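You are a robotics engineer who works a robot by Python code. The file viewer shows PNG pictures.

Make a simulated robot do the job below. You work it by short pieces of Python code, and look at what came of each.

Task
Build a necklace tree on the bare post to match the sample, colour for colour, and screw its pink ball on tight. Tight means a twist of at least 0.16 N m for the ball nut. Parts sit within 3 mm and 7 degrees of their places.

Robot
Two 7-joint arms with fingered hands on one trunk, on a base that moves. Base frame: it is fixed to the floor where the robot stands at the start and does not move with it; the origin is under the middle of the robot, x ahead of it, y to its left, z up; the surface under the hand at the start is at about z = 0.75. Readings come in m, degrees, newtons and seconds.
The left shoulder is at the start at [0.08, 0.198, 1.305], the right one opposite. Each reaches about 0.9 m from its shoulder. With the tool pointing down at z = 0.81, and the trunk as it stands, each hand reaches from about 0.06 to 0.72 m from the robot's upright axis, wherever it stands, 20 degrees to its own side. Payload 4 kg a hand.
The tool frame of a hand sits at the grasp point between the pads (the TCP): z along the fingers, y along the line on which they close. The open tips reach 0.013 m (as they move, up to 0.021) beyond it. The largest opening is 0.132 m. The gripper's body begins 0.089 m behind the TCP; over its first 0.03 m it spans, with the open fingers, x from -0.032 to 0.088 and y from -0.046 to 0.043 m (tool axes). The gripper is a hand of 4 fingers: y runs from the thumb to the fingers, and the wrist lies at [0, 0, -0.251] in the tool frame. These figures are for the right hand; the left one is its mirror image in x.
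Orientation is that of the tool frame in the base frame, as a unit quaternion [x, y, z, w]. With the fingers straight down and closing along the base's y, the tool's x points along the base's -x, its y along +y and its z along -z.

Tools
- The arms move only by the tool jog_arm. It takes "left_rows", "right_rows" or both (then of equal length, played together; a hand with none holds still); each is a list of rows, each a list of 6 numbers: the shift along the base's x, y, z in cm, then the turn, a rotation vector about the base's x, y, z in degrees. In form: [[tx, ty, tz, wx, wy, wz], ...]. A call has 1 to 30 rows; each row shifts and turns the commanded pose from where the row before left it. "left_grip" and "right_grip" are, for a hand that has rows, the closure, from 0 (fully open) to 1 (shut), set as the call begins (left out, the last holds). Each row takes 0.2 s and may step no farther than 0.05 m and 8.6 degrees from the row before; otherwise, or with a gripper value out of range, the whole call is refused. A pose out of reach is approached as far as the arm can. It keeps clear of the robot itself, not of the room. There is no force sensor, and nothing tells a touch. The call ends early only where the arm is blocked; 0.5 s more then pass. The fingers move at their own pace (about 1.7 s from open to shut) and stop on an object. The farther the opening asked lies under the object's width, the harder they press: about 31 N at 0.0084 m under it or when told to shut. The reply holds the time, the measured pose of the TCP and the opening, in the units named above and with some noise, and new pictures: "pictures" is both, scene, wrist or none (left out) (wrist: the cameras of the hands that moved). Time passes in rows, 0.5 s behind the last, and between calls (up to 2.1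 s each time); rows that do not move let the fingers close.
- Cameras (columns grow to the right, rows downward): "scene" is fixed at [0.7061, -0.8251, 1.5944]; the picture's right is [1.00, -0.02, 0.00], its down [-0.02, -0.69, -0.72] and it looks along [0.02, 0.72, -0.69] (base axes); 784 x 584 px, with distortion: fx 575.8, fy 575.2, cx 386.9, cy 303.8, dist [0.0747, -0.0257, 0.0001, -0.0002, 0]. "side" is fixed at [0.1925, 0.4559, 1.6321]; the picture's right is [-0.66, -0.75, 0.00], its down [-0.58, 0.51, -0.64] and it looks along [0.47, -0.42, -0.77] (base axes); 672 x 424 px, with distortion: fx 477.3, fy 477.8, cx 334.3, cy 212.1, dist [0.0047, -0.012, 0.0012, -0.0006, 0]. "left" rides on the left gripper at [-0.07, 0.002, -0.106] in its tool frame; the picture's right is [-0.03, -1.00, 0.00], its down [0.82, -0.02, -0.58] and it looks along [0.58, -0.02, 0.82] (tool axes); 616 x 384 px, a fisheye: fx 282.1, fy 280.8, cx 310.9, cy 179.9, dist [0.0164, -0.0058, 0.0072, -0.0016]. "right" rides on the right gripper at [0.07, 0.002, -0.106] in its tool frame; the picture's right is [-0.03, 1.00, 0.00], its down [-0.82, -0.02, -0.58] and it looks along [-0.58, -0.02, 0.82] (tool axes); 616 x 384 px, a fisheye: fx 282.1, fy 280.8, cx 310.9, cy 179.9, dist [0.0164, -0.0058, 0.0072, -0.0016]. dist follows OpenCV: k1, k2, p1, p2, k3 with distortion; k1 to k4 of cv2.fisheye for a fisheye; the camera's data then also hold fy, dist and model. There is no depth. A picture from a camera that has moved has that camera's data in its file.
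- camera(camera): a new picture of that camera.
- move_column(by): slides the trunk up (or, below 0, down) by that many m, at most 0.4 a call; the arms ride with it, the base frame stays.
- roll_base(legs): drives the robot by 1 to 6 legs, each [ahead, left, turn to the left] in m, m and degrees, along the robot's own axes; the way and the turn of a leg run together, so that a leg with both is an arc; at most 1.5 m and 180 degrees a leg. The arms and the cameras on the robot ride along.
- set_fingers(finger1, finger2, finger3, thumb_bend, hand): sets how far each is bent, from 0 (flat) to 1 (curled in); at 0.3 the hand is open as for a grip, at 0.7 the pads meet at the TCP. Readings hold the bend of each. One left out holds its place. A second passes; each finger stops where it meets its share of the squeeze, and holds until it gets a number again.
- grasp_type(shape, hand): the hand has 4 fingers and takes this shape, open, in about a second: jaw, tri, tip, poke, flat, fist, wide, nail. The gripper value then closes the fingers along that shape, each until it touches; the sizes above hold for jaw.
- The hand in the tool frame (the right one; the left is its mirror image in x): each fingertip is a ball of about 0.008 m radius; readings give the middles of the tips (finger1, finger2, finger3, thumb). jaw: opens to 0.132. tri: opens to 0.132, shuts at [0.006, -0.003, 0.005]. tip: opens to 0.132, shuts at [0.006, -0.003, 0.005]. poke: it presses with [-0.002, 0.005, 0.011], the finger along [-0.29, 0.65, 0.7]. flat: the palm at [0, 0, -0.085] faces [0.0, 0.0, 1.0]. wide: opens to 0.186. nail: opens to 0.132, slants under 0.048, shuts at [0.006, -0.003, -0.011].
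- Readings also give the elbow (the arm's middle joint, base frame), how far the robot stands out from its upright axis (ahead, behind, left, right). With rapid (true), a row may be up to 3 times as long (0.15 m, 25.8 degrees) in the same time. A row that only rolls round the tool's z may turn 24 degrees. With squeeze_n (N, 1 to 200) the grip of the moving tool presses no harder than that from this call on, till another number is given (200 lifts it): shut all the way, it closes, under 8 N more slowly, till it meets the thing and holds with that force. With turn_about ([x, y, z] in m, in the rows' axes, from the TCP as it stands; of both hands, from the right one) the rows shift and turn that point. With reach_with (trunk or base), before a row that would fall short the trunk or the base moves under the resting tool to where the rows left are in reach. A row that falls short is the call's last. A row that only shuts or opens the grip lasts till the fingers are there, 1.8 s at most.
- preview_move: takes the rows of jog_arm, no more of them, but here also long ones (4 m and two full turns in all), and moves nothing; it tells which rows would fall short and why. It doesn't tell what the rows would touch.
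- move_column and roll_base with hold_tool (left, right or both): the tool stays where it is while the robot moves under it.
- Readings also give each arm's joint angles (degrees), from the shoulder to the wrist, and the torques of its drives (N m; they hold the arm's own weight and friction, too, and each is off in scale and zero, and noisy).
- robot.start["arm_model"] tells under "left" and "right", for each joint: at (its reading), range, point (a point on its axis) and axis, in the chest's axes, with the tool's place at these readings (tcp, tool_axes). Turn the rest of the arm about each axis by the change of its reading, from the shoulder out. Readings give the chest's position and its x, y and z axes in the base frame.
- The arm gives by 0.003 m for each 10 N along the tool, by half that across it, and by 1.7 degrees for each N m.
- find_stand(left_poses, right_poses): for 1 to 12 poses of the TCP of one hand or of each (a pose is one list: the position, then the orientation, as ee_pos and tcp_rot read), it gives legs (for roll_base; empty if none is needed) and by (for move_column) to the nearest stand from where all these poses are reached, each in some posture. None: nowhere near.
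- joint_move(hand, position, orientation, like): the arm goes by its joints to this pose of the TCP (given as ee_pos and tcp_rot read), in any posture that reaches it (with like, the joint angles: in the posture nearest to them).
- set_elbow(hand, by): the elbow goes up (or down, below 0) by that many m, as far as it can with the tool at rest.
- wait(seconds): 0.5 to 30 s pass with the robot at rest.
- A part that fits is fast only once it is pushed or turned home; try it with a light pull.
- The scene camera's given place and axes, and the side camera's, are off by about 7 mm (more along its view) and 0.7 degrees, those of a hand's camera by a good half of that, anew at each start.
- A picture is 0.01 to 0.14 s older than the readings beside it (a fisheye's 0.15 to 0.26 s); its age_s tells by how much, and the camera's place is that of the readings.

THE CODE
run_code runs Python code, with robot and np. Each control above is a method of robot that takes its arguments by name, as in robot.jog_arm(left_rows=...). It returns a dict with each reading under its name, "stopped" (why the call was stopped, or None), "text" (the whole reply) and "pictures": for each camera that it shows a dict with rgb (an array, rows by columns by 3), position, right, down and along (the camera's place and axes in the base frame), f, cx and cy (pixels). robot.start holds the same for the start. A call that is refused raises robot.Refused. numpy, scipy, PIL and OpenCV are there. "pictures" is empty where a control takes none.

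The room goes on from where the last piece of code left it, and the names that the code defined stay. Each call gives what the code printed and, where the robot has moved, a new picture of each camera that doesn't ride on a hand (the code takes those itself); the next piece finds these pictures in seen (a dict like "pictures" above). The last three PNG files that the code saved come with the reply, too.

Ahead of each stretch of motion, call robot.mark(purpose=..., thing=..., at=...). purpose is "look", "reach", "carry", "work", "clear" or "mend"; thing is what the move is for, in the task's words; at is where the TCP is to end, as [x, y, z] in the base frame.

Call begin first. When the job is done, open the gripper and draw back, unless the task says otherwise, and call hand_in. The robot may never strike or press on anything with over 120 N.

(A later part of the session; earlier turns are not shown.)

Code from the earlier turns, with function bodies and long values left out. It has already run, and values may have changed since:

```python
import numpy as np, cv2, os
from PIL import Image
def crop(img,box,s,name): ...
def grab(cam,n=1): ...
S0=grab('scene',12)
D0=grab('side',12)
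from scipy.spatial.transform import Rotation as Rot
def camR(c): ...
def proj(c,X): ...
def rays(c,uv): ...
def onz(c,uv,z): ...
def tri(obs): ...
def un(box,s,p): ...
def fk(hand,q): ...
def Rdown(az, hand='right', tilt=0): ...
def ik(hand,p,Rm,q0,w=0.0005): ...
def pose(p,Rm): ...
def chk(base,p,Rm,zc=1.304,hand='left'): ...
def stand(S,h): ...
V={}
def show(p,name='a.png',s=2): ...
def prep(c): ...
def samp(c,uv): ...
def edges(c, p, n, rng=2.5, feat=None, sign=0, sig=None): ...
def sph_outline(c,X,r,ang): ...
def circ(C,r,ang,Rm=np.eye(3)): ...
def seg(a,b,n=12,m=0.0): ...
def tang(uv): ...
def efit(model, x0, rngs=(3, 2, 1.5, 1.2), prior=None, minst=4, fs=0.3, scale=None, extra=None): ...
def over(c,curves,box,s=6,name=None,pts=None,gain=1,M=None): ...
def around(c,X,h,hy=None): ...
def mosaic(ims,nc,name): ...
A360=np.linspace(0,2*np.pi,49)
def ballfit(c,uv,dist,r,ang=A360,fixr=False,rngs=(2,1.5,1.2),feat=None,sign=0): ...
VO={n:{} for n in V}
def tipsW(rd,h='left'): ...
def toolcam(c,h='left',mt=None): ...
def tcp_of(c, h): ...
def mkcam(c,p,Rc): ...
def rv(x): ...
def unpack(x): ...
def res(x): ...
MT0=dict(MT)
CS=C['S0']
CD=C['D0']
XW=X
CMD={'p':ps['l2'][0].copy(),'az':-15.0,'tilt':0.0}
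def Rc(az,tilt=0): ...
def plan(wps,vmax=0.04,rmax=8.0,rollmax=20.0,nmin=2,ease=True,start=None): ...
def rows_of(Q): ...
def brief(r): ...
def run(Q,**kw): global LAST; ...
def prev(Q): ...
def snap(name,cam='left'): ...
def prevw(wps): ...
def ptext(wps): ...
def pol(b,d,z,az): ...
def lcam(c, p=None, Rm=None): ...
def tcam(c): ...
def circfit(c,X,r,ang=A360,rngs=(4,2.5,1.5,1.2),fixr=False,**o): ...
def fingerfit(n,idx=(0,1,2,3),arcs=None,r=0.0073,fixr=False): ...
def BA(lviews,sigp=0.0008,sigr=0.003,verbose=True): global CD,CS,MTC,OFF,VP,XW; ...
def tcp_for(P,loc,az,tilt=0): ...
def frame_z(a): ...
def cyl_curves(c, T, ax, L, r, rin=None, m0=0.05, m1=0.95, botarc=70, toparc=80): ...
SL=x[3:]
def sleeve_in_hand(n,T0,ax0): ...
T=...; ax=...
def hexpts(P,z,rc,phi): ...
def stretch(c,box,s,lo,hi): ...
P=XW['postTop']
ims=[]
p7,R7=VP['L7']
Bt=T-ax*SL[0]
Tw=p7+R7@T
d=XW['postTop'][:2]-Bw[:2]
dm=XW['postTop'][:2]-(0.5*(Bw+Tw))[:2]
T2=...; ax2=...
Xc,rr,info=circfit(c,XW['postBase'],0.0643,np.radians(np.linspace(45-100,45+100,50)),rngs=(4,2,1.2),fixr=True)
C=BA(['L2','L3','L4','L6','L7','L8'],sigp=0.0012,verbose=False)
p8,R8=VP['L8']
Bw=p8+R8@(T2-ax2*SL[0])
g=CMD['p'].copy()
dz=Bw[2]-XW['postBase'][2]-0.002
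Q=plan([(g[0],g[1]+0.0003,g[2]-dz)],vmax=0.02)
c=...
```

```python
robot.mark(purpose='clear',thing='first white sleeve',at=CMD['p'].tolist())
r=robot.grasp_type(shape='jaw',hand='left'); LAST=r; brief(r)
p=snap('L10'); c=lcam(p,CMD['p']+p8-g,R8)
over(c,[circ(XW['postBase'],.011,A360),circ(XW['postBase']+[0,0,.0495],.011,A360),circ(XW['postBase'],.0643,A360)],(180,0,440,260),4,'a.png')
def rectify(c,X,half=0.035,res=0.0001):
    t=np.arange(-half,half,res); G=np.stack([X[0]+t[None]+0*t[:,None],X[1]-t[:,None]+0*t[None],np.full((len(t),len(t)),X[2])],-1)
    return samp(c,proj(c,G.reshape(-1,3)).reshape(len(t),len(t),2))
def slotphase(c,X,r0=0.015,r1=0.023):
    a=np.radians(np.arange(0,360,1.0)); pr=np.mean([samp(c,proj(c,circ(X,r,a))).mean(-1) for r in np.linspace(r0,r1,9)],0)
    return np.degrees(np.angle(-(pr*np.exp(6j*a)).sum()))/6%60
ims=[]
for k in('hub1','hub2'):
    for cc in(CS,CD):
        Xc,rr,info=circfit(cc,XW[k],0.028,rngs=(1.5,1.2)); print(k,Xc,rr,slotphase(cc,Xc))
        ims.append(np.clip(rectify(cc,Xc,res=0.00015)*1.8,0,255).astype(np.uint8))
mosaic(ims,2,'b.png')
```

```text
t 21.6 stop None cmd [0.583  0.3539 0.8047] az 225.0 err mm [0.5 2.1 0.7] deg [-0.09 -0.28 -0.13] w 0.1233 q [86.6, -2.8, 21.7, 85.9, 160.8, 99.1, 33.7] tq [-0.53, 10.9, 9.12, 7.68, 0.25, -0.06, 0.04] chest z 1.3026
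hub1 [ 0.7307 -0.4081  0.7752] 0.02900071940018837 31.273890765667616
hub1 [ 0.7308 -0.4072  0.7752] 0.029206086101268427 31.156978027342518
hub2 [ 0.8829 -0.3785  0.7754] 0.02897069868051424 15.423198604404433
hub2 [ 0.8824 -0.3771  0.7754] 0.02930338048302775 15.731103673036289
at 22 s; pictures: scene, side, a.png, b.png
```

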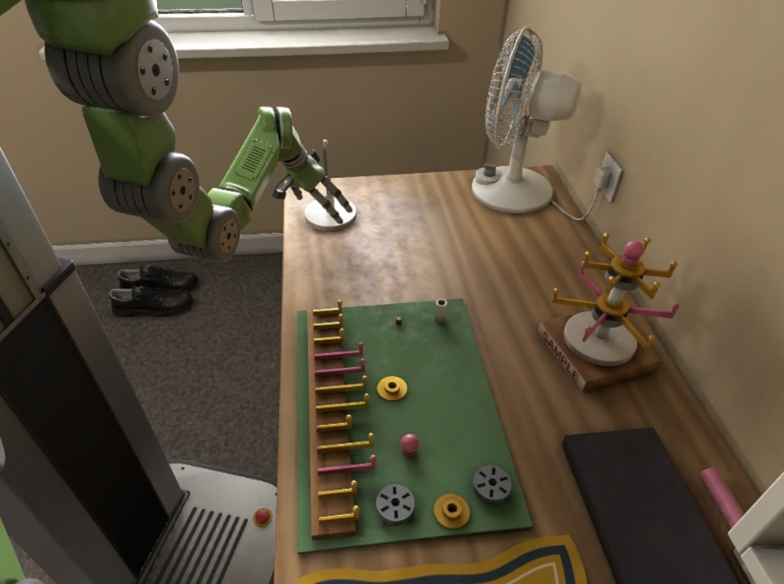

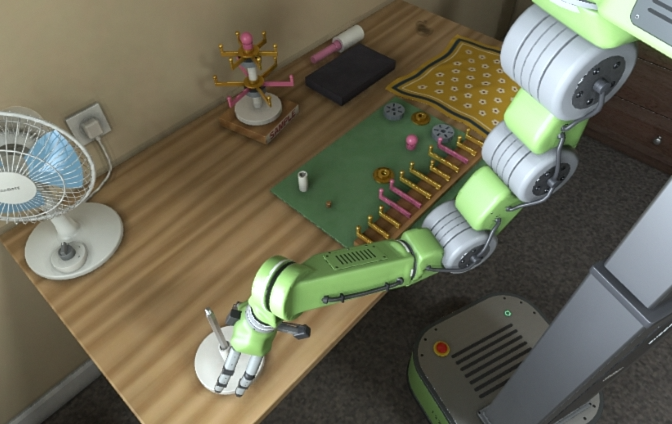

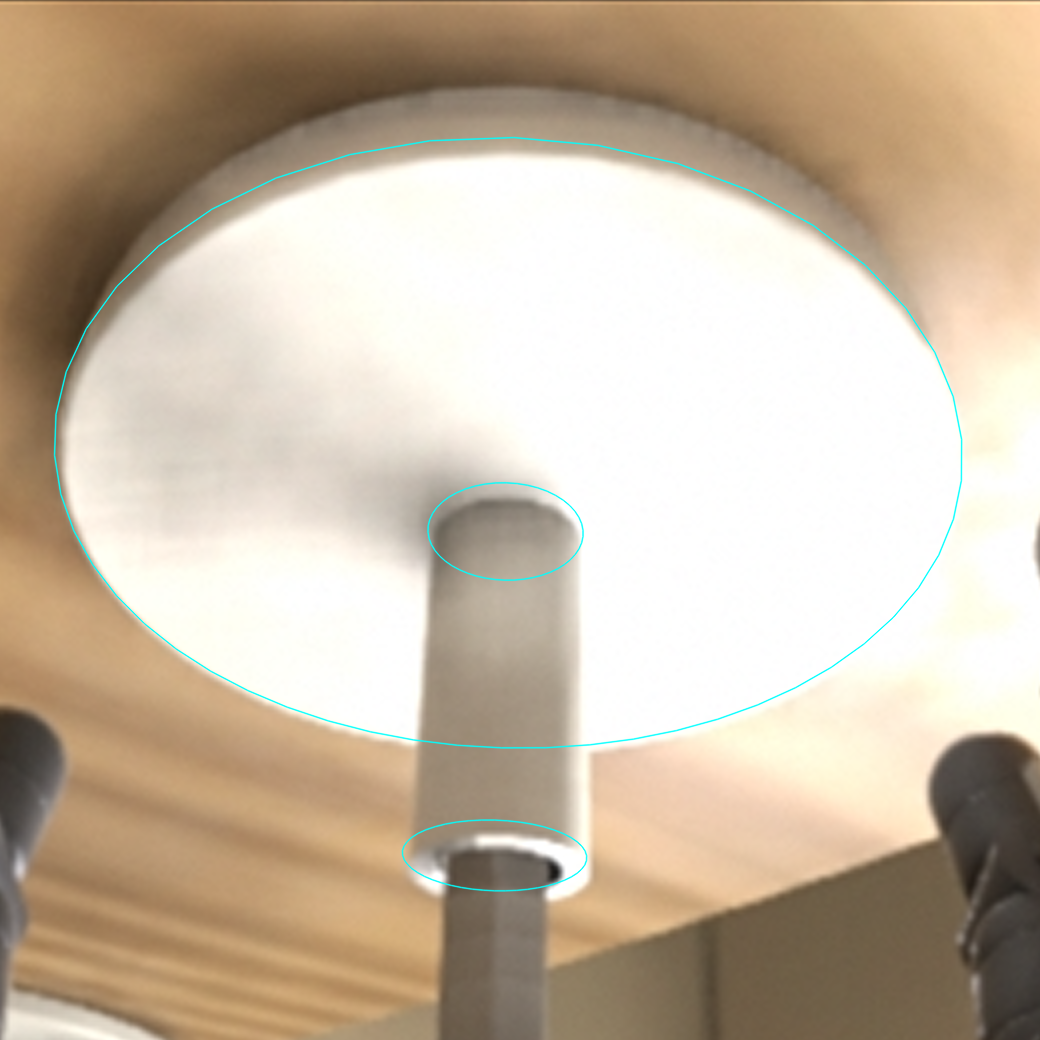

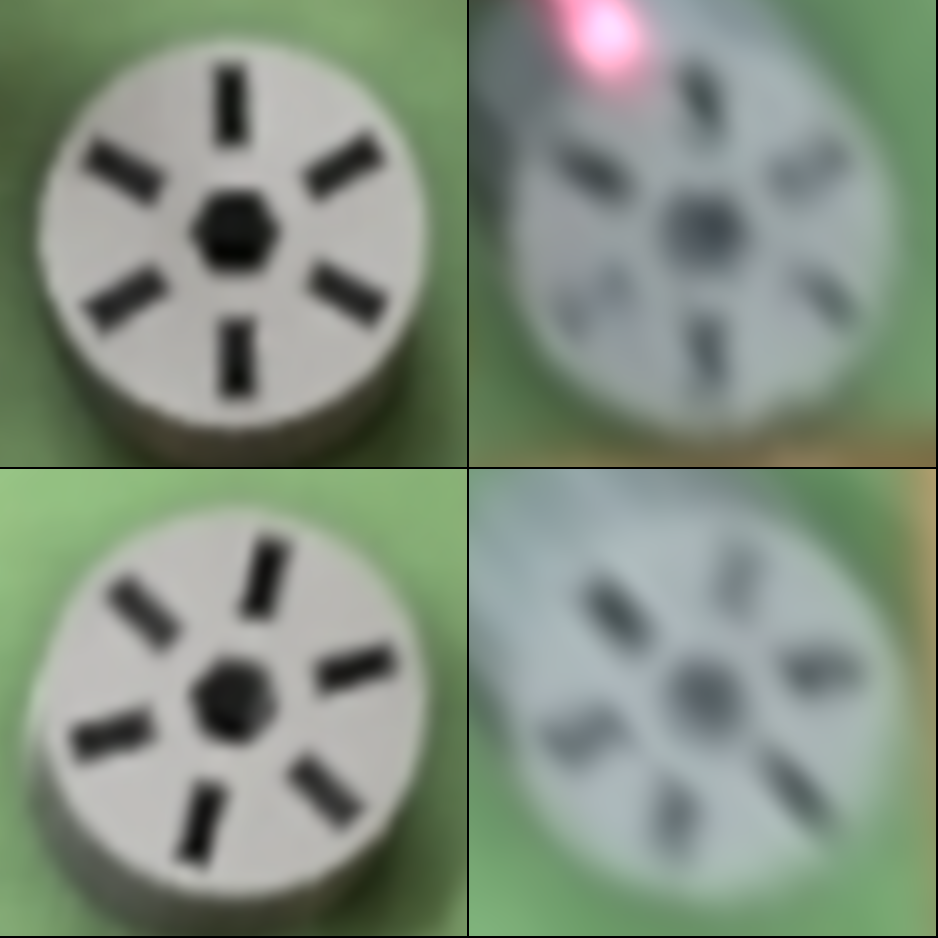

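```python
def shift(a,b,box):
    x0,y0,x1,y1=box; A=cv2.cvtColor(a['rgb'][y0:y1,x0:x1],cv2.COLOR_RGB2GRAY).astype(np.float32); B=cv2.cvtColor(b['rgb'][y0:y1,x0:x1],cv2.COLOR_RGB2GRAY).astype(np.float32)
    try:
        s0=cv2.phaseCorrelate(A,B)[0]; W=np.array([[1,0,s0[0]],[0,1,s0[1]]],np.float32)
        cc,W=cv2.findTransformECC(A,B,W,cv2.MOTION_TRANSLATION,(3,100,1e-6),None,3); return W[:,2].round(2),round(cc,3)
    except Exception as e: return 'fail'
print('L4-L5',shift(V['L4'],V['L5'],(300,20,520,130)),shift(V['L4'],V['L5'],(200,270,400,330)))
print('L9-L10',shift(V['L9'],V['L10'],(230,5,400,60)),shift(V['L9'],V['L10'],(470,0,540,50)),shift(V['L9'],V['L10'],(335,260,390,330)))
p=snap('L11'); print(p['age_s'],shift(V['L10'],V['L11'],(230,5,400,60)))
for n in('L3','L4','L5','L6','L7','L8','L9','L10','L11'): print(n,V[n]['age_s'],V[n]['read']['time_s'],V[n]['position'])
s3=snap('S3','scene'); d3=snap('D3','side')
print(shift(D0,d3,(190,300,225,345)),shift(S0,s3,(318,132,332,150)))
mosaic([cv2.resize(V[n]['rgb'],None,fx=1.5,fy=1.5) for n in('L9','L11')],1,'a.png')
```

```text
L4-L5 (array([-0.15,  1.  ], dtype=float32), 0.983) (array([1.61, 0.08], dtype=float32), 0.575)
L9-L10 (array([0.89, 5.31], dtype=float32), 0.971) (array([ 1.23, -0.02], dtype=float32), 0.999) (array([-0.23, -0.93], dtype=float32), 0.797)
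0.21 (array([ 0.01, -0.04], dtype=float32), 0.999)
L3 0.21 7.7 [0.7344 0.044  0.9827]
L4 0.194 9.8 [0.7071 0.1042 0.8646]
L5 0.211 11.0 [0.707  0.1041 0.8643]
L6 0.212 14.4 [0.5298 0.2362 1.0696]
L7 0.195 16.2 [0.5077 0.2799 1.0741]
L8 0.213 18.6 [0.5068 0.2774 0.9995]
L9 0.213 20.7 [0.5068 0.2773 0.8714]
L10 0.2 21.6 [0.507  0.2771 0.8716]
L11 0.21 21.6 [0.5069 0.2771 0.8716]
(array([ 0.13, -0.12], dtype=float32), 0.986) (array([-0.07,  0.21], dtype=float32), 0.937)
at 22 s; pictures: a.png
```

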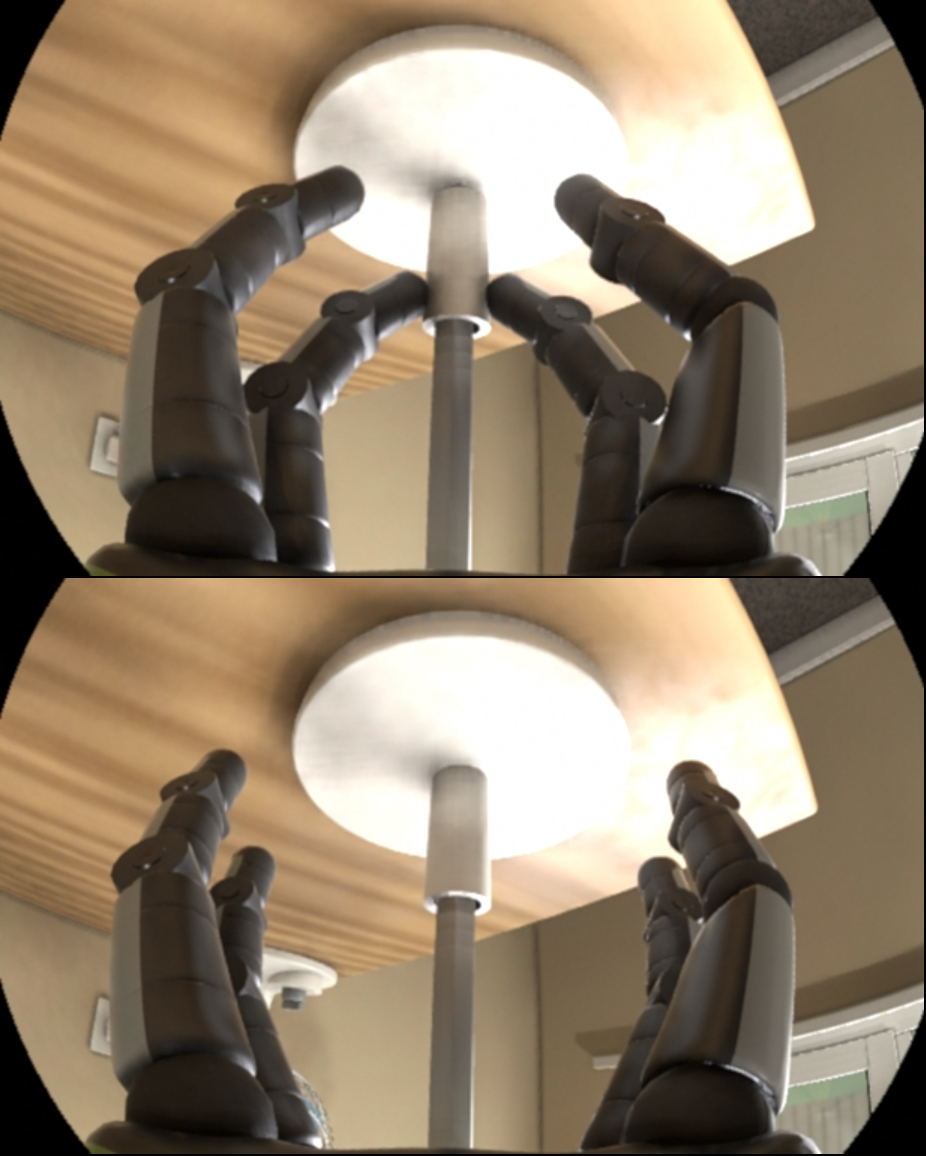

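```python
for n in('L0','L1','L2','L3','L4','L5','L6','L7','L8','L9','L10','L11'):
    c=V[n]; Rr=Rot.from_quat(c['read']['left_tcp_rot']).as_matrix()
    R1=camR(c).T@MT0['left'][1]
    q=c['read']['left_joint angles']; pf,Rf,_=fk('left',q); A=np.array(c['read']['chest axes']).T
    pf=A@pf+c['read']['chest position']
    s=''
    if 'cmd' in c:
        Rm=Rc(c['cmd']['az'],c['cmd']['tilt']); s=((c['position']-R1@MT0['left'][0]-c['cmd']['p'])*1e3).round(1),np.degrees(Rot.from_matrix(R1@Rm.T).as_rotvec()).round(2)
    print(n,(Rr.T@(c['position']-c['read']['left_ee_pos'])*1e3).round(1),np.degrees(Rot.from_matrix(R1@Rr.T).as_rotvec()).round(2),'fk',((pf-c['read']['left_ee_pos'])*1e3).round(1),s,c['read']['chest position'],c['read']['robot x, y, heading'])
```

```text
L0 [ -69.7    2.2 -104.1] [-0.    0.03  0.03] fk [-1.2  1.5 -0.6]  [0.0029, -0.0019, 1.3043] [-0.0003, 0.0022, -0.1]
L1 [ -69.4    1.8 -108.1] [-0.05 -0.04  0.02] fk [-0.4  1.1  2.4]  [0.2563, -0.2548, 1.3051] [0.2556, -0.2493, -15.0]
L2 [ -68.9    2.5 -105.7] [ 0.05  0.01 -0.05] fk [-1.1  3.  -0.7] (array([-0.1, -0.5,  0.1]), array([ 0.16, -0.01,  0.13])) [0.258, -0.2566, 1.3046] [0.2557, -0.2495, -15.0]
L3 [ -69.5    1.5 -108.4] [ 0.07 -0.02  0.18] fk [-0.8  1.1  2.3] (array([0.7, 1.2, 1.2]), array([0.4 , 0.01, 0.16])) [0.2585, -0.2561, 1.3047] [0.2557, -0.2495, -15.0]
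L4 [ -70.6    1.6 -106.1] [ 0.01 -0.04  0.14] fk [-2.6  1.6  0.3] (array([ 0.9,  2.3, -0.1]), array([0.29, 0.08, 0.06])) [0.2583, -0.2558, 1.3047] [0.2557, -0.2495, -15.0]
L5 [ -70.8    1.4 -105.9] [-0.15  0.07  0.08] fk [-2.3  1.3  0.7] (array([ 0.7,  2.3, -0.4]), array([0.31, 0.07, 0.03])) [0.2584, -0.2558, 1.3047] [0.2557, -0.2495, -15.0]
L6 [ -70.3    1.8 -106.6] [ 0.08 -0.12  0.18] fk [-1.   1.5 -1.7] (array([-0.8,  2.2,  0.2]), array([-0.09,  0.13,  0.23])) [0.2583, -0.2554, 1.3026] [0.2557, -0.2495, -15.0]
L7 [ -70.4    2.6 -106.2] [0.13 0.09 0.1 ] fk [ 0.2  1.5 -1.5] (array([-0.1,  2.3,  0.8]), array([-0.02, -0.1 ,  0.09])) [0.2584, -0.255, 1.3026] [0.2557, -0.2495, -15.0]
L8 [ -69.8    2.5 -107.3] [-0.01  0.06  0.18] fk [-0.2  1.9 -1.6] (array([-0.9,  1.7,  1.2]), array([-0.1 , -0.22,  0.05])) [0.2584, -0.2551, 1.3026] [0.2557, -0.2495, -15.0]
L9 [ -71.4    2.  -106.6] [0.1  0.07 0.23] fk [-1.6  0.8 -1.7] (array([-1. ,  1.5,  0.5]), array([ 0.02, -0.21,  0.1 ])) [0.2582, -0.2553, 1.3026] [0.2557, -0.2495, -15.0]
L10 [ -71.4    2.2 -106.6] [0.1  0.09 0.26] fk [-2.1  0.3 -2.9] (array([-0.8,  1.3,  0.7]), array([ 0.01, -0.2 ,  0.13])) [0.2584, -0.2552, 1.3026] [0.2557, -0.2495, -15.0]
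L11 [ -71.4    2.2 -106.6] [0.1  0.08 0.26] fk [-2.1  0.3 -2.9] (array([-0.9,  1.3,  0.7]), array([ 0.01, -0.2 ,  0.13])) [0.2584, -0.2552, 1.3026] [0.2557, -0.2495, -15.0]
at 22 s; pictures: none, as the robot has not moved
```

```python
def settle(Q,n=2): return np.vstack([Q]+[Q[-1:]]*n)
def go(wps,purpose,thing,st=2,vmax=0.04,rmax=8.3,**kw):
    Q=plan(wps,vmax=vmax,rmax=rmax,rollmax=rmax); Q=settle(Q,st) if st else Q
    rows=rows_of(Q)
    # preview all of it (thinned if longer than one call)
    Qp=Q if len(rows)<=30 else np.vstack([Q[:-1:2],Q[-1:]])
    t=robot.preview_move(left_rows=rows_of(Qp))['text']
    if 'every row is in reach' not in t: print(t); raise RuntimeError('not in reach')
    robot.mark(purpose=purpose,thing=thing,at=[round(float(v),4) for v in Q[-1,:3]])
    print(len(rows),'rows',end=' '); return run(Q,**kw)
OF=np.array([0,0.0015,0.0003])
h=np.array([0.7307,-0.4078,0.7752])-OF
r=go([(0.548,0.318,0.825,225,22),(0.62,0.19,0.865,208,9),(0.72,-0.02,0.87,190,0),(0.735,-0.30,0.86,168,0),(h[0],h[1],0.815,165,0)],'reach','first grey hub',vmax=0.045,left_grip=0.45,squeeze_n=30)
p=snap('L12'); c=lcam(p,CMD['p']+OF,Rc(165))
Xc,rr,info=circfit(c,XW['hub1'],0.029); print(Xc,rr,info['mad'],slotphase(c,Xc))
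over(c,[circ(Xc,rr,A360)],(100,0,540,300),3,'a.png')
Image.fromarray(np.clip(rectify(c,Xc,res=0.00007)*1.3,0,255).astype(np.uint8)).save('b.png')
```

```text
23 rows t 26.8 stop None cmd [ 0.7307 -0.4093  0.815 ] az 165.0 err mm [-1.   0.1 -1.6] deg [ 0.11 -0.01  0.18] w 0.0727 q [-28.2, 13.5, 22.4, 68.1, 132.4, 131.0, 70.6] tq [-0.64, 14.44, 10.12, 6.83, 0.14, 0.1, 0.02] chest z 1.3056
[ 0.7324 -0.4084  0.7752] 0.029149536641199642 0.15305906785005208 31.246022650823193
at 27 s; pictures: scene, side, a.png, b.png
```

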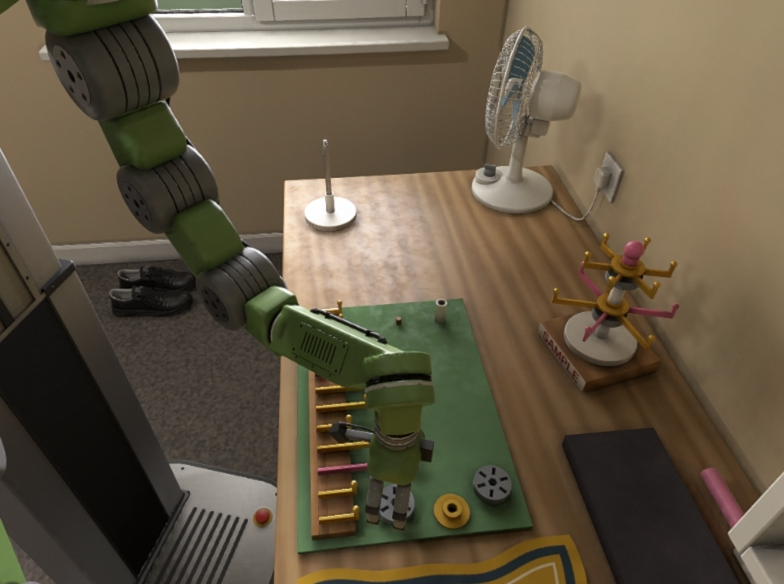

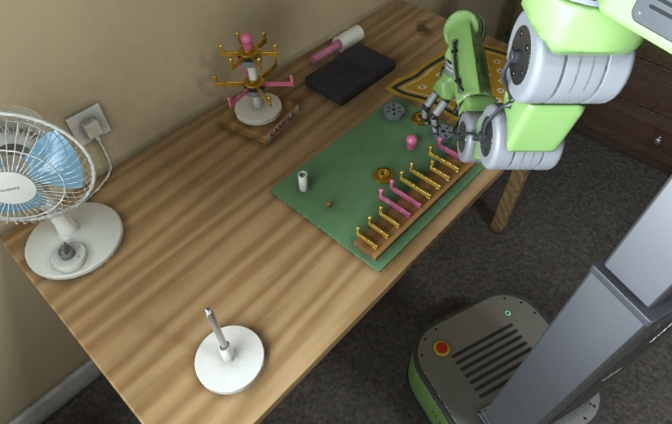

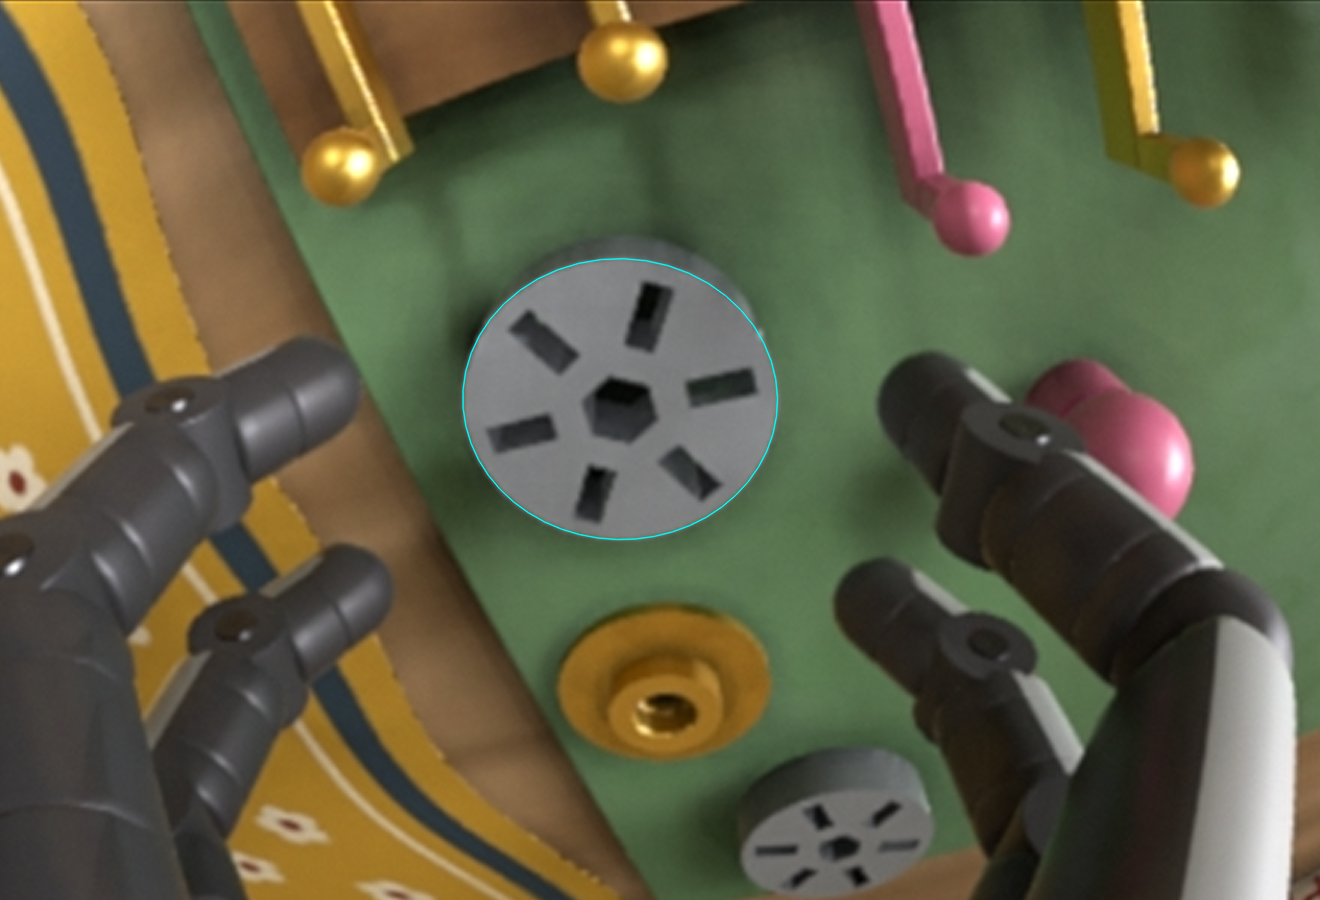

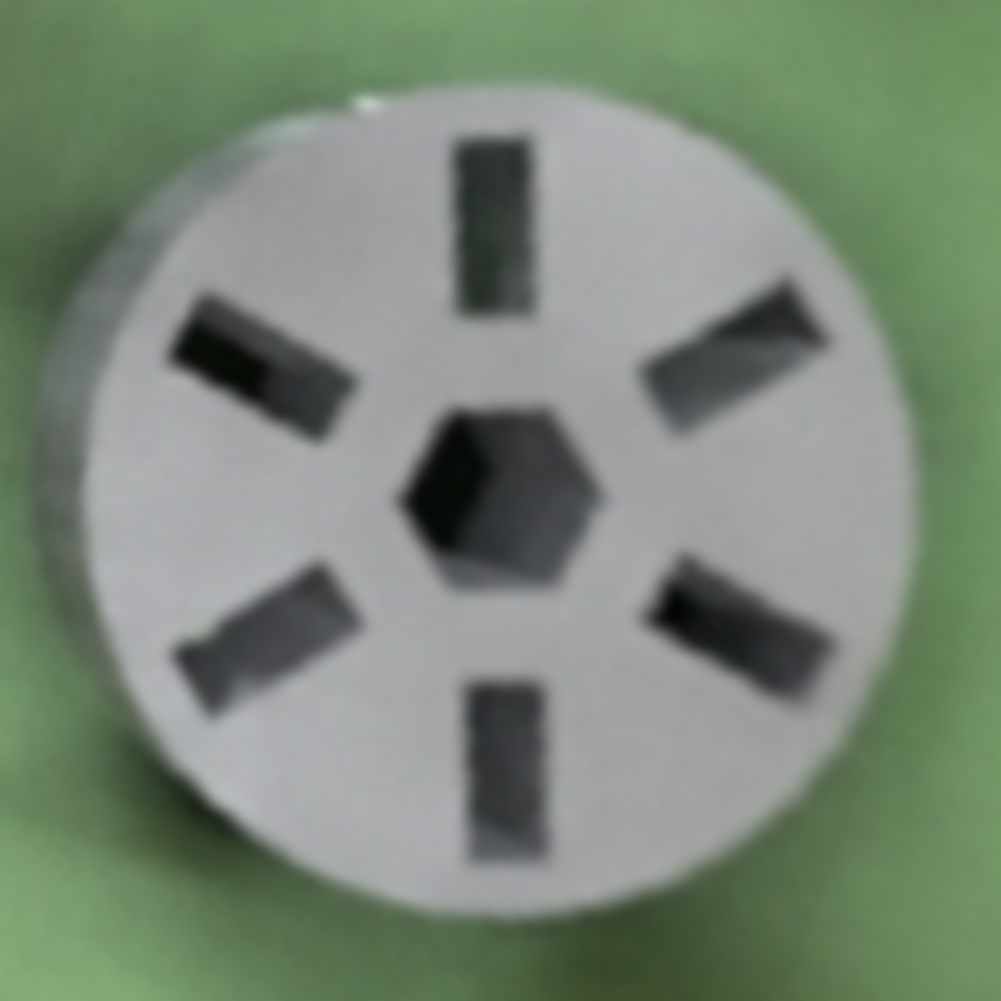

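```python
HUB=np.array([0.0291,0.0127,0.0254,0.0028,0.00635])  # R, slot r0, r1, half width, hex apothem
def Rz(a): return Rot.from_euler('z',a,degrees=True).as_matrix()
def hub_curves(Cn,Rm,sh=None,slots=range(6),hexx=True,rim=A360):
    R_,r0,r1,w,ap=HUB if sh is None else sh; out=[]
    if rim is not None: out.append(circ([0,0,0],R_,rim))
    for k in range(6):
        Z=Rz(60*k)
        if k in slots:
            out+= [seg((r0,w,0),(r1,w,0),7,.12)@Z.T,seg((r1,-w,0),(r0,-w,0),7,.12)@Z.T,seg((r0,-w,0),(r0,w,0),3,.3)@Z.T,seg((r1,w,0),(r1,-w,0),3,.3)@Z.T]
        if hexx: out.append(seg((ap,-ap*.577,0),(ap,ap*.577,0),4,.2)@Z.T)
    return [o@Rm.T+Cn for o in out]
c=lcam(V['L12'],CMD['p']+OF,Rc(165))
x0=np.r_[Xc,31.2,HUB]
x,info=efit(lambda x:[(c,k,{}) for k in hub_curves(x[:3],Rz(x[3]),x[4:])],x0,rngs=(1.5,1.2,1),prior=(x0,np.array([.01,.01,1e-5,5]+[.001]*5)),scale=[1e-3]*3+[1]+[1e-3]*5); print(x*[1,1,1,1,1e3,1e3,1e3,1e3,1e3],info['mad']); H1=x.copy()
VO['L12']['hub1']=tuple(proj(c,x[:3])[0])
X2,rr,info=circfit(c,XW['hub2'],0.0291); print(X2,rr); VO['L12']['hub2']=tuple(proj(c,X2)[0])
ims=[]
for k in('t8','t9','t10','t11'):
    xx,Xb,info=ballfit(c,proj(c,XW[k]+[0.0015,0,0])[0],np.linalg.norm(XW[k]-c['position']),.0058,np.radians(np.linspace(-60,240,40)),rngs=(4,2,1.2)); VO['L12'][k]=tuple(xx[:2]); print(k,xx,info['mad']); ims.append(over(c,[sph_outline(c,Xb,xx[2],A360)],around(c,Xb,25),8,M=info['M']))
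def cap_curves(c,P,sh,Rm=np.eye(3)):
    R_,t,rb,h,rin=sh; d=Rm.T@(c['position']-P); a=np.arctan2(d[1],d[0]); near=a+np.radians(np.linspace(-60,60,14))
    return [circ(P+Rm[:,2]*t,R_,A360,Rm),circ(P,R_,near,Rm),circ(P+Rm[:,2]*h,rb,A360,Rm),circ(P+Rm[:,2]*t,rb,near,Rm),circ(P+Rm[:,2]*h,rin,A360,Rm)]
x0=np.r_[XW['cap2'][:2]+[.0015,0],0.7572,.0275,.003,.0135,.013,.0074]
x,info=efit(lambda x:[(c,k,{}) for k in cap_curves(c,x[:3],x[3:])],x0,rngs=(2.5,1.5,1.2),prior=(x0,np.array([.01,.01,1e-5]+[.001]*5)),scale=[1e-3]*8,minst=2); print(x*1e3,info['mad']); CAP=x[3:]
ims.append(over(c,cap_curves(c,x[:3],x[3:]),around(c,x[:3],40),5)); ims.append(over(c,[],around(c,x[:3],40),5))
mosaic(ims,3,'a.png')
g=np.r_[H1[:2],0.7745]-OF
r=go([(*g,165,0)],'reach','first grey hub',vmax=0.015)
p=snap('L13'); c=lcam(p,CMD['p']+OF,Rc(165))
x0=np.r_[H1[:4]]
x,info=efit(lambda x:[(c,k,{}) for k in hub_curves(x[:3],Rz(x[3]),H1[4:])],x0,rngs=(3,1.5,1),prior=(x0,np.array([.01,.01,.01,5])),scale=[1e-3]*3+[1]); print(x,info['mad'])
over(c,hub_curves(x[:3],Rz(x[3]),H1[4:]),(150,50,470,300),4,'b.png')
```

```text
[ 0.7324 -0.4084  0.7752 31.1366 29.1576 12.8136 25.3349  2.7567  6.2372] 0.11880556687854521
[ 0.8856 -0.3792  0.7754] 0.02927965321646866
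t8 [500.9307  56.83     0.0054] 0.13881609973977932
t9 [423.1162  72.481    0.0054] 0.1631728581561735
t10 [306.9224  19.9049   0.0055] 0.09089634073472772
t11 [217.0361  54.2173   0.0061] 0.4239724425122885
[ 820.6275 -418.1678  757.2      27.6573    0.1643   14.4172   11.5058    7.475 ] 0.22827354918260073
7 rows t 28.2 stop None cmd [ 0.7324 -0.4099  0.7742] az 165.0 err mm [ 0.1  1.1 -1.5] deg [ 0.11 -0.01  0.18] w 0.0727 q [-28.0, 16.0, 16.4, 65.2, 138.7, 120.6, 76.8] tq [-0.89, 13.99, 10.02, 7.45, 0.15, 0.16, 0.07] chest z 1.3056
[ 0.7305 -0.4081  0.7747 31.2168] 0.11855978385210775
at 28 s; pictures: scene, side, a.png, b.png
```

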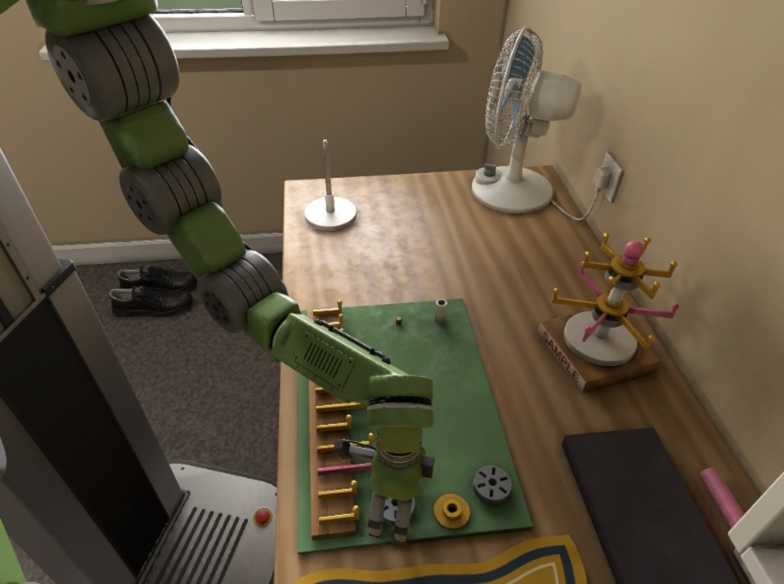

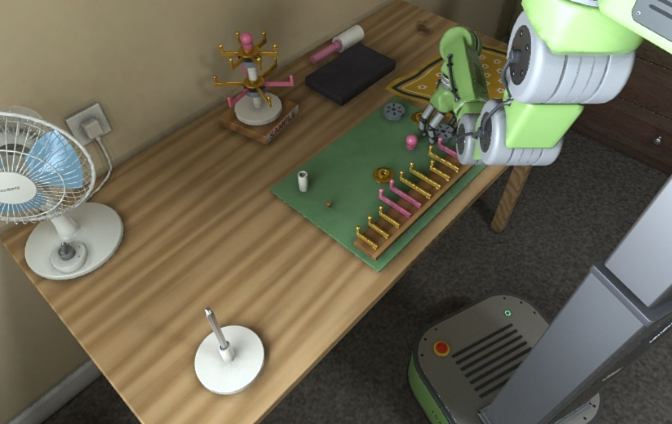

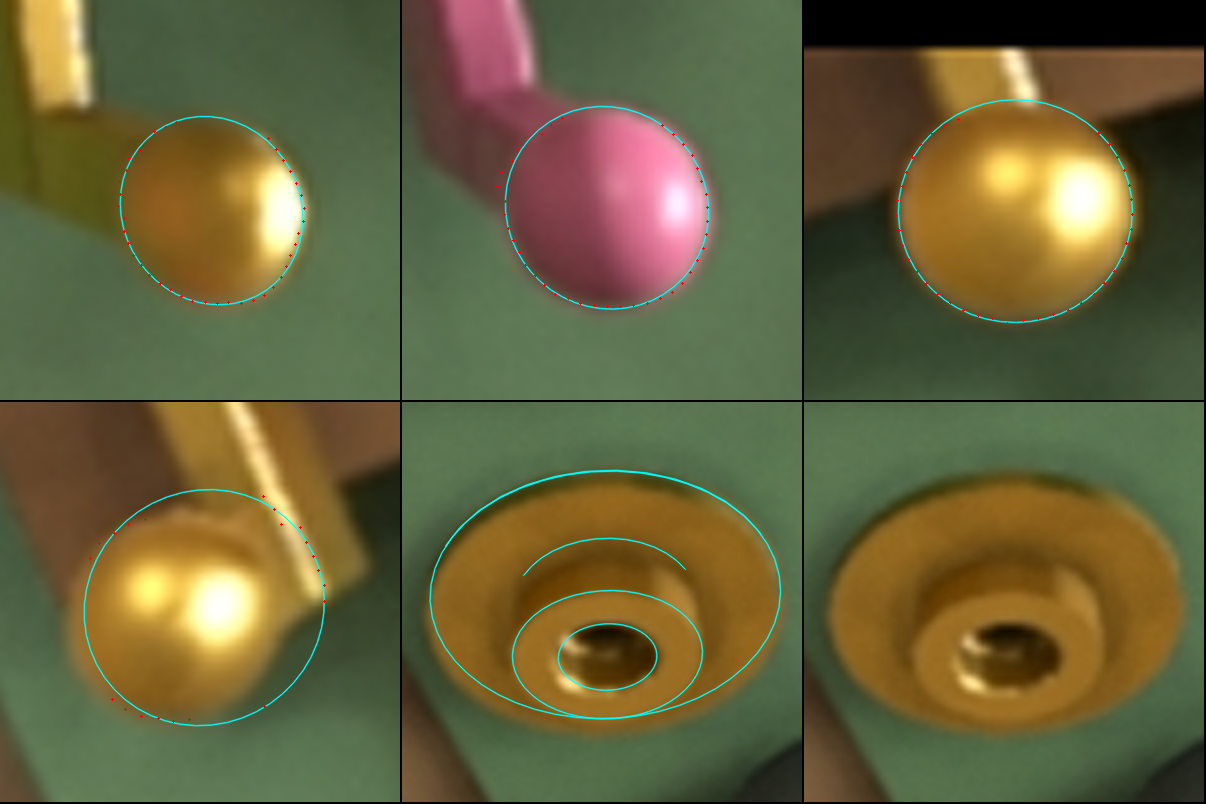

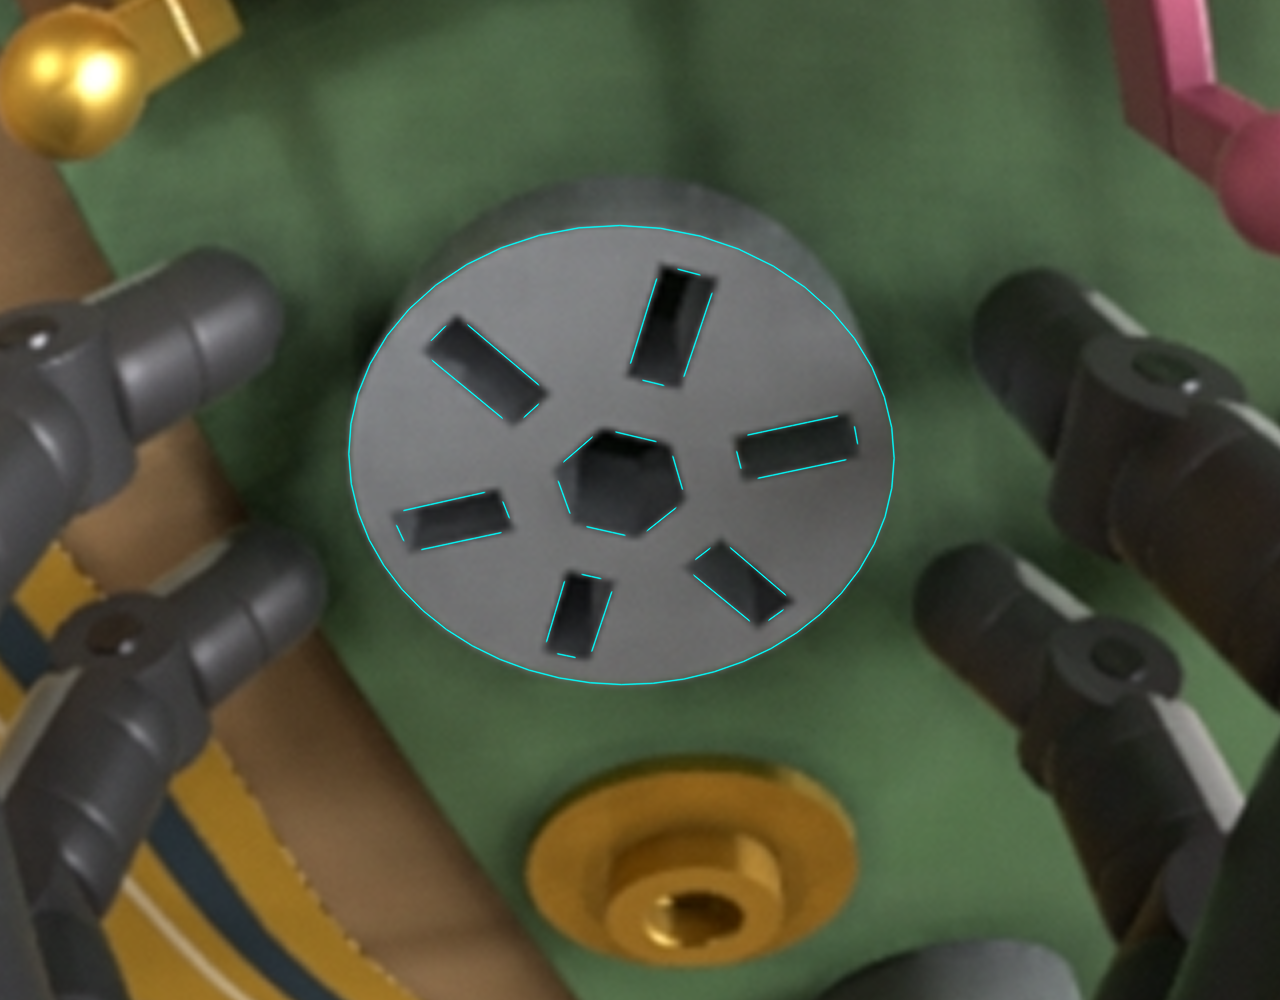

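```python
VO['L12'].pop('t11'); VO['L13']['hub1']=tuple(proj(c,x[:3])[0]); H1b=x.copy()
HUB=H1[4:].copy()
def Qof(*pts):
    K=[np.r_[CMD['p'],CMD['az'],CMD['tilt']]]
    for w in pts:
        w=list(w)
        if len(w)<4: w.append(K[-1][3])
        if len(w)<5: w.append(K[-1][4])
        K.append(np.array(w,float))
    return np.array(K)
g=CMD['p']+np.r_[H1b[:2]-(CMD['p']+OF)[:2],0.0003]
robot.mark(purpose='reach',thing='first grey hub',at=g.tolist())
r=run(Qof(g,g,g,g,g),left_grip=1.0,squeeze_n=24); print(r['left_fingertips'],r['left_bend'])
def hub_in_hand(n,C0,yaw0,slots=range(6),rngs=(4,2,1.2,1)):
    c=tcam(V[n]); F=np.diag([1,-1,-1.])
    f=lambda x:hub_curves(x[:3],rv([x[4],x[5],0])@F@Rz(x[3]),slots=slots)
    x0=np.r_[C0,yaw0,0,0]
    x,info=efit(lambda x:[(c,k,{}) for k in f(x)],x0,rngs=rngs,prior=(x0,np.array([.003]*3+[5,.03,.03])),scale=[1e-3]*3+[1,.02,.02])
    Rt=rv([x[4],x[5],0])@F@Rz(x[3]); Rw=Rc(CMD['az'],CMD['tilt'])@Rt
    print('hub in hand',(x[:3]*1e3).round(2),'yaw %.2f'%x[3],'tilt',np.degrees(x[4:]).round(2),'world yaw %.2f'%(np.degrees(np.arctan2(Rw[1,0],Rw[0,0]))%60),'mad %.2f'%info['mad'])
    return x,Rt,f(x)
p=snap('L14')
Rw=Rc(165).T@Rz(31.2); yaw0=np.degrees(np.arctan2(-Rw[1,0],Rw[0,0]))
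hx,hR,cur=hub_in_hand('L14',[0,0,0],yaw0)
over(tcam(p),cur,(150,50,470,300),4,'b.png')
```

```text
t 29.7 stop None cmd [ 0.7305 -0.4096  0.7745] az 165.0 err mm [ 0.   2.5 -1.2] deg [ 0.11 -0.01  0.18] w 0.0429 q [-28.1, 15.4, 16.7, 65.7, 138.5, 121.0, 76.7] tq [-0.62, 14.18, 9.82, 6.85, 0.16, 0.11, 0.05] chest z 1.3056
[[-0.018, 0.031, 0.0054], [0.0177, 0.0313, 0.0047], [0.0182, -0.0295, 0.0064], [-0.018, -0.0298, 0.0062]] [0.56, 0.56, 0.56, 0.58]
hub in hand [0.78 0.6  0.03] yaw 46.43 tilt [-0.25 -0.04] world yaw 31.43 mad 0.13
at 30 s; pictures: scene, side, b.png
```

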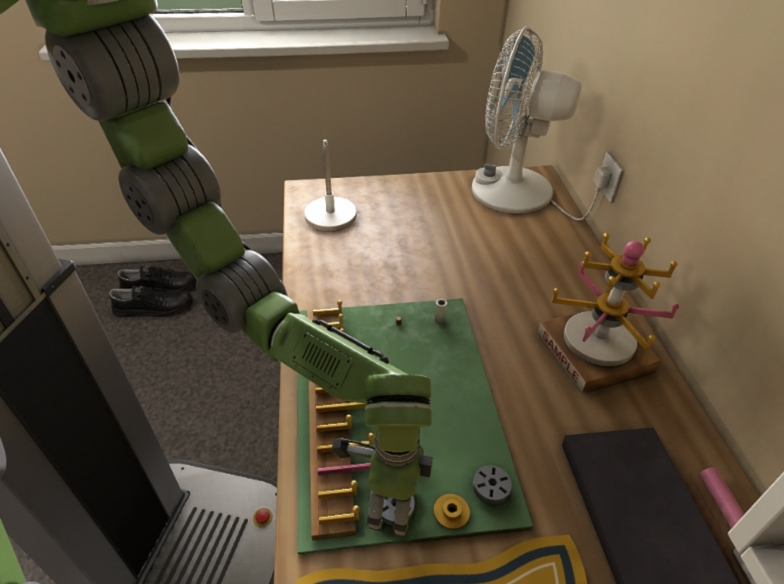

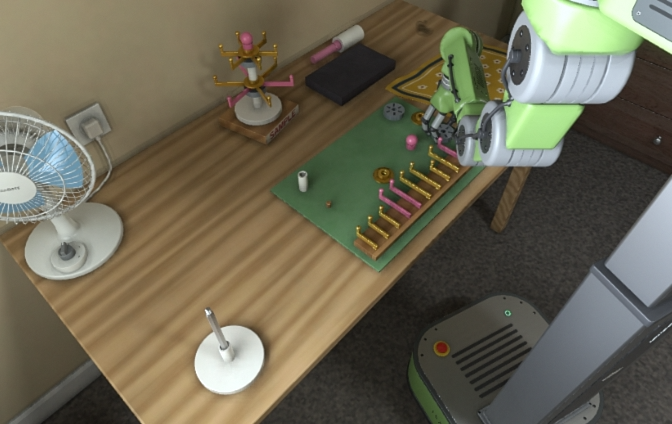

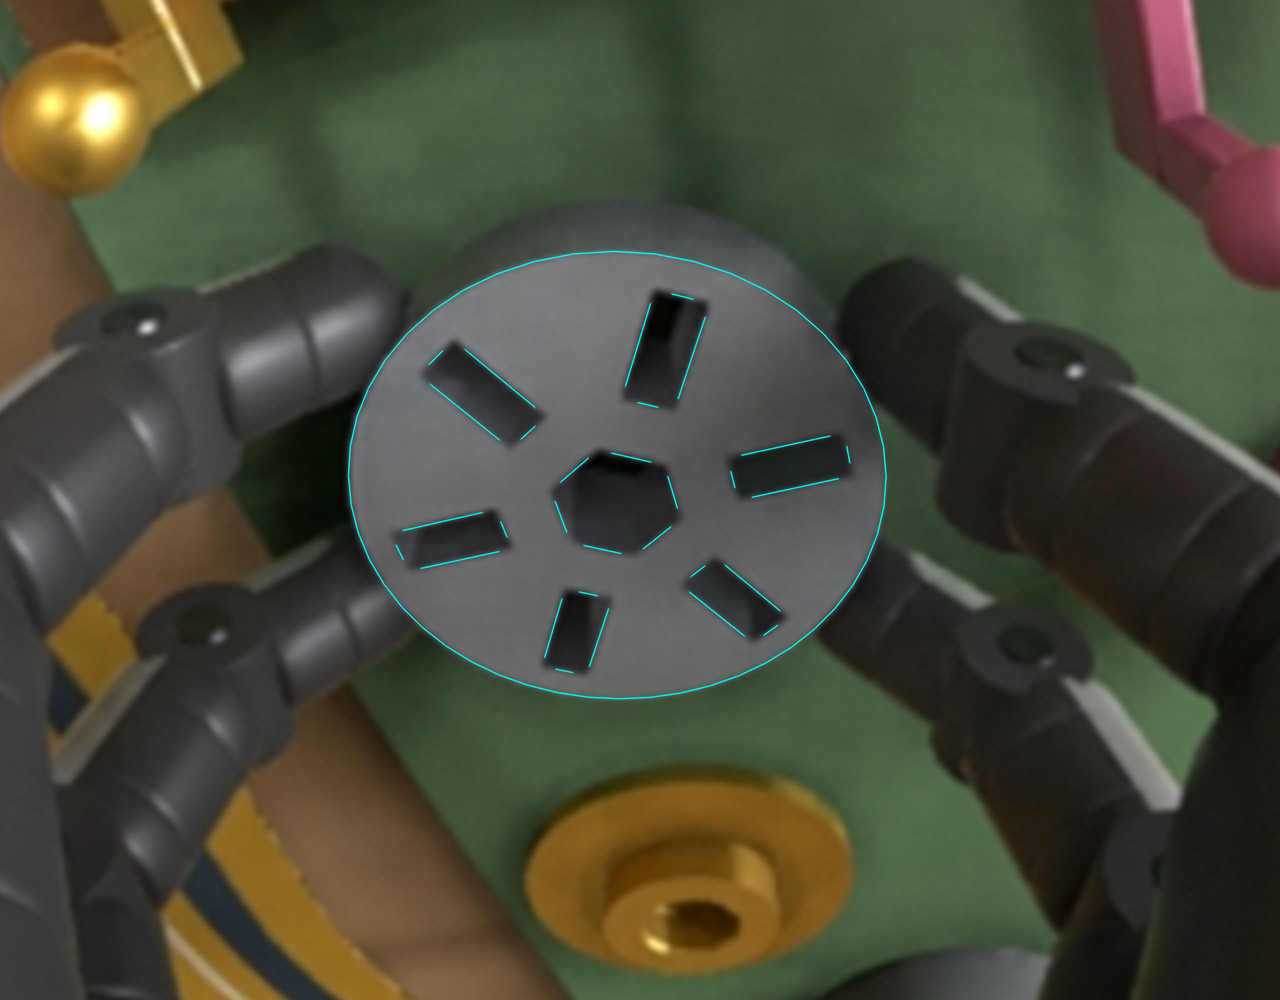

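```python
c=lcam(V['L11'],V['L11']['cmd']['p']+OF,Rc(225,25))
def base_curves(c,P,R_,t=0.012,ang=A360):
    d=c['position']-P; a=np.arctan2(d[1],d[0]); return [circ(P,R_,ang),circ(P-[0,0,t],R_,a+np.radians(np.linspace(-50,50,20)))]
x0=np.r_[XW['postBase'],0.0643,0.012,0.0495]
def m(x):
    P=x[:3]; out=[(c,k,{}) for k in base_curves(c,P,x[3],x[4])]
    out+=[(c,k,{'w':.5}) for k in cyl_curves(c,P+[0,0,x[5]],np.array([0,0,1.]),x[5],.0109)[:3]]
    return out
x,info=efit(m,x0,rngs=(6,3,1.5,1.2),prior=(x0,np.array([.005,.005,.005,1e-4,.002,1e-4])),scale=[1e-3]*6); print(x,info['mad'])
P11=x[:3].copy(); VO['L11']['postBase']=tuple(proj(c,P11)[0])
im1=over(c,[k[1] for k in m(x)],(180,0,440,260),4)
def unwrap(cc,P,z0,z1,lo=50,gain=2.5):
    d=cc['position']-P; d[2]=0; u=d/np.linalg.norm(d); v=np.cross([0,0,1],u); az=np.degrees(np.arctan2(u[1],u[0]))%360
    ss=np.linspace(-.012,.012,241); zz=np.arange(z1,z0,-0.0001)
    G=np.stack([P[0]+ss[None]*v[0]+0*zz[:,None],P[1]+ss[None]*v[1]+0*zz[:,None],zz[:,None]+0*ss[None]],-1)
    im=samp(cc,proj(cc,G.reshape(-1,3)).reshape(len(zz),len(ss),2)); return im,az,ss,np.linalg.norm(d)
im,az,ss,D=unwrap(c,P11,0.825,0.92); print(az,D)
for a,b in((0,300),(300,600),(600,950)):
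    pr=im[a:b].mean(0); g=np.linalg.norm(np.gradient(pr,axis=0),axis=1); pk=[i for i in range(1,240) if g[i]>g[i-1] and g[i]>=g[i+1] and g[i]>0.15]
    print([(round(ss[i]*1e3,1),round(float(g[i]),2)) for i in pk])
mosaic([im1,np.clip((im-50)*2.5,0,255).astype(np.uint8)],2,'a.png')
```

```text
[0.5988 0.3718 0.7655 0.0643 0.015  0.0495] 0.2476676966099505
224.8828317474126 0.12657311961018694
[(np.float64(-11.8), 0.59), (np.float64(-11.1), 0.34), (np.float64(-10.6), 0.43), (np.float64(-9.9), 0.21), (np.float64(-9.2), 0.57), (np.float64(-8.5), 0.23), (np.float64(-6.6), 0.96), (np.float64(-5.9), 0.65), (np.float64(-5.0), 1.29), (np.float64(-4.6), 1.22), (np.float64(-3.6), 0.75), (np.float64(-1.9), 0.85), (np.float64(-0.3), 0.35), (np.float64(0.4), 0.35), (np.float64(1.0), 0.62), (np.float64(2.8), 0.81), (np.float64(3.8), 1.28), (np.float64(4.9), 1.01), (np.float64(5.9), 0.33), (np.float64(6.9), 1.31), (np.float64(7.6), 0.2), (np.float64(8.1), 0.61), (np.float64(8.8), 0.41), (np.float64(9.3), 0.48), (np.float64(9.7), 0.37), (np.float64(10.1), 0.61), (np.float64(10.6), 0.47), (np.float64(11.1), 0.29)]
[(np.float64(-11.5), 0.3), (np.float64(-10.9), 0.32), (np.float64(-9.7), 0.24), (np.float64(-7.9), 0.16), (np.float64(-5.6), 11.13), (np.float64(-4.8), 21.51), (np.float64(-3.4), 0.58), (np.float64(-1.6), 0.78), (np.float64(-0.1), 0.69), (np.float64(1.1), 0.45), (np.float64(5.8), 0.55), (np.float64(6.9), 13.27), (np.float64(8.0), 0.37), (np.float64(9.9), 0.17)]
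[(np.float64(-11.6), 0.33), (np.float64(-10.8), 0.36), (np.float64(-8.6), 0.22), (np.float64(-7.1), 0.26), (np.float64(-5.9), 1.33), (np.float64(-4.9), 5.38), (np.float64(-3.1), 0.36), (np.float64(0.4), 1.27), (np.float64(3.9), 0.36), (np.float64(6.8), 10.58), (np.float64(8.1), 0.36)]
at 30 s; pictures: none, as the robot has not moved
```

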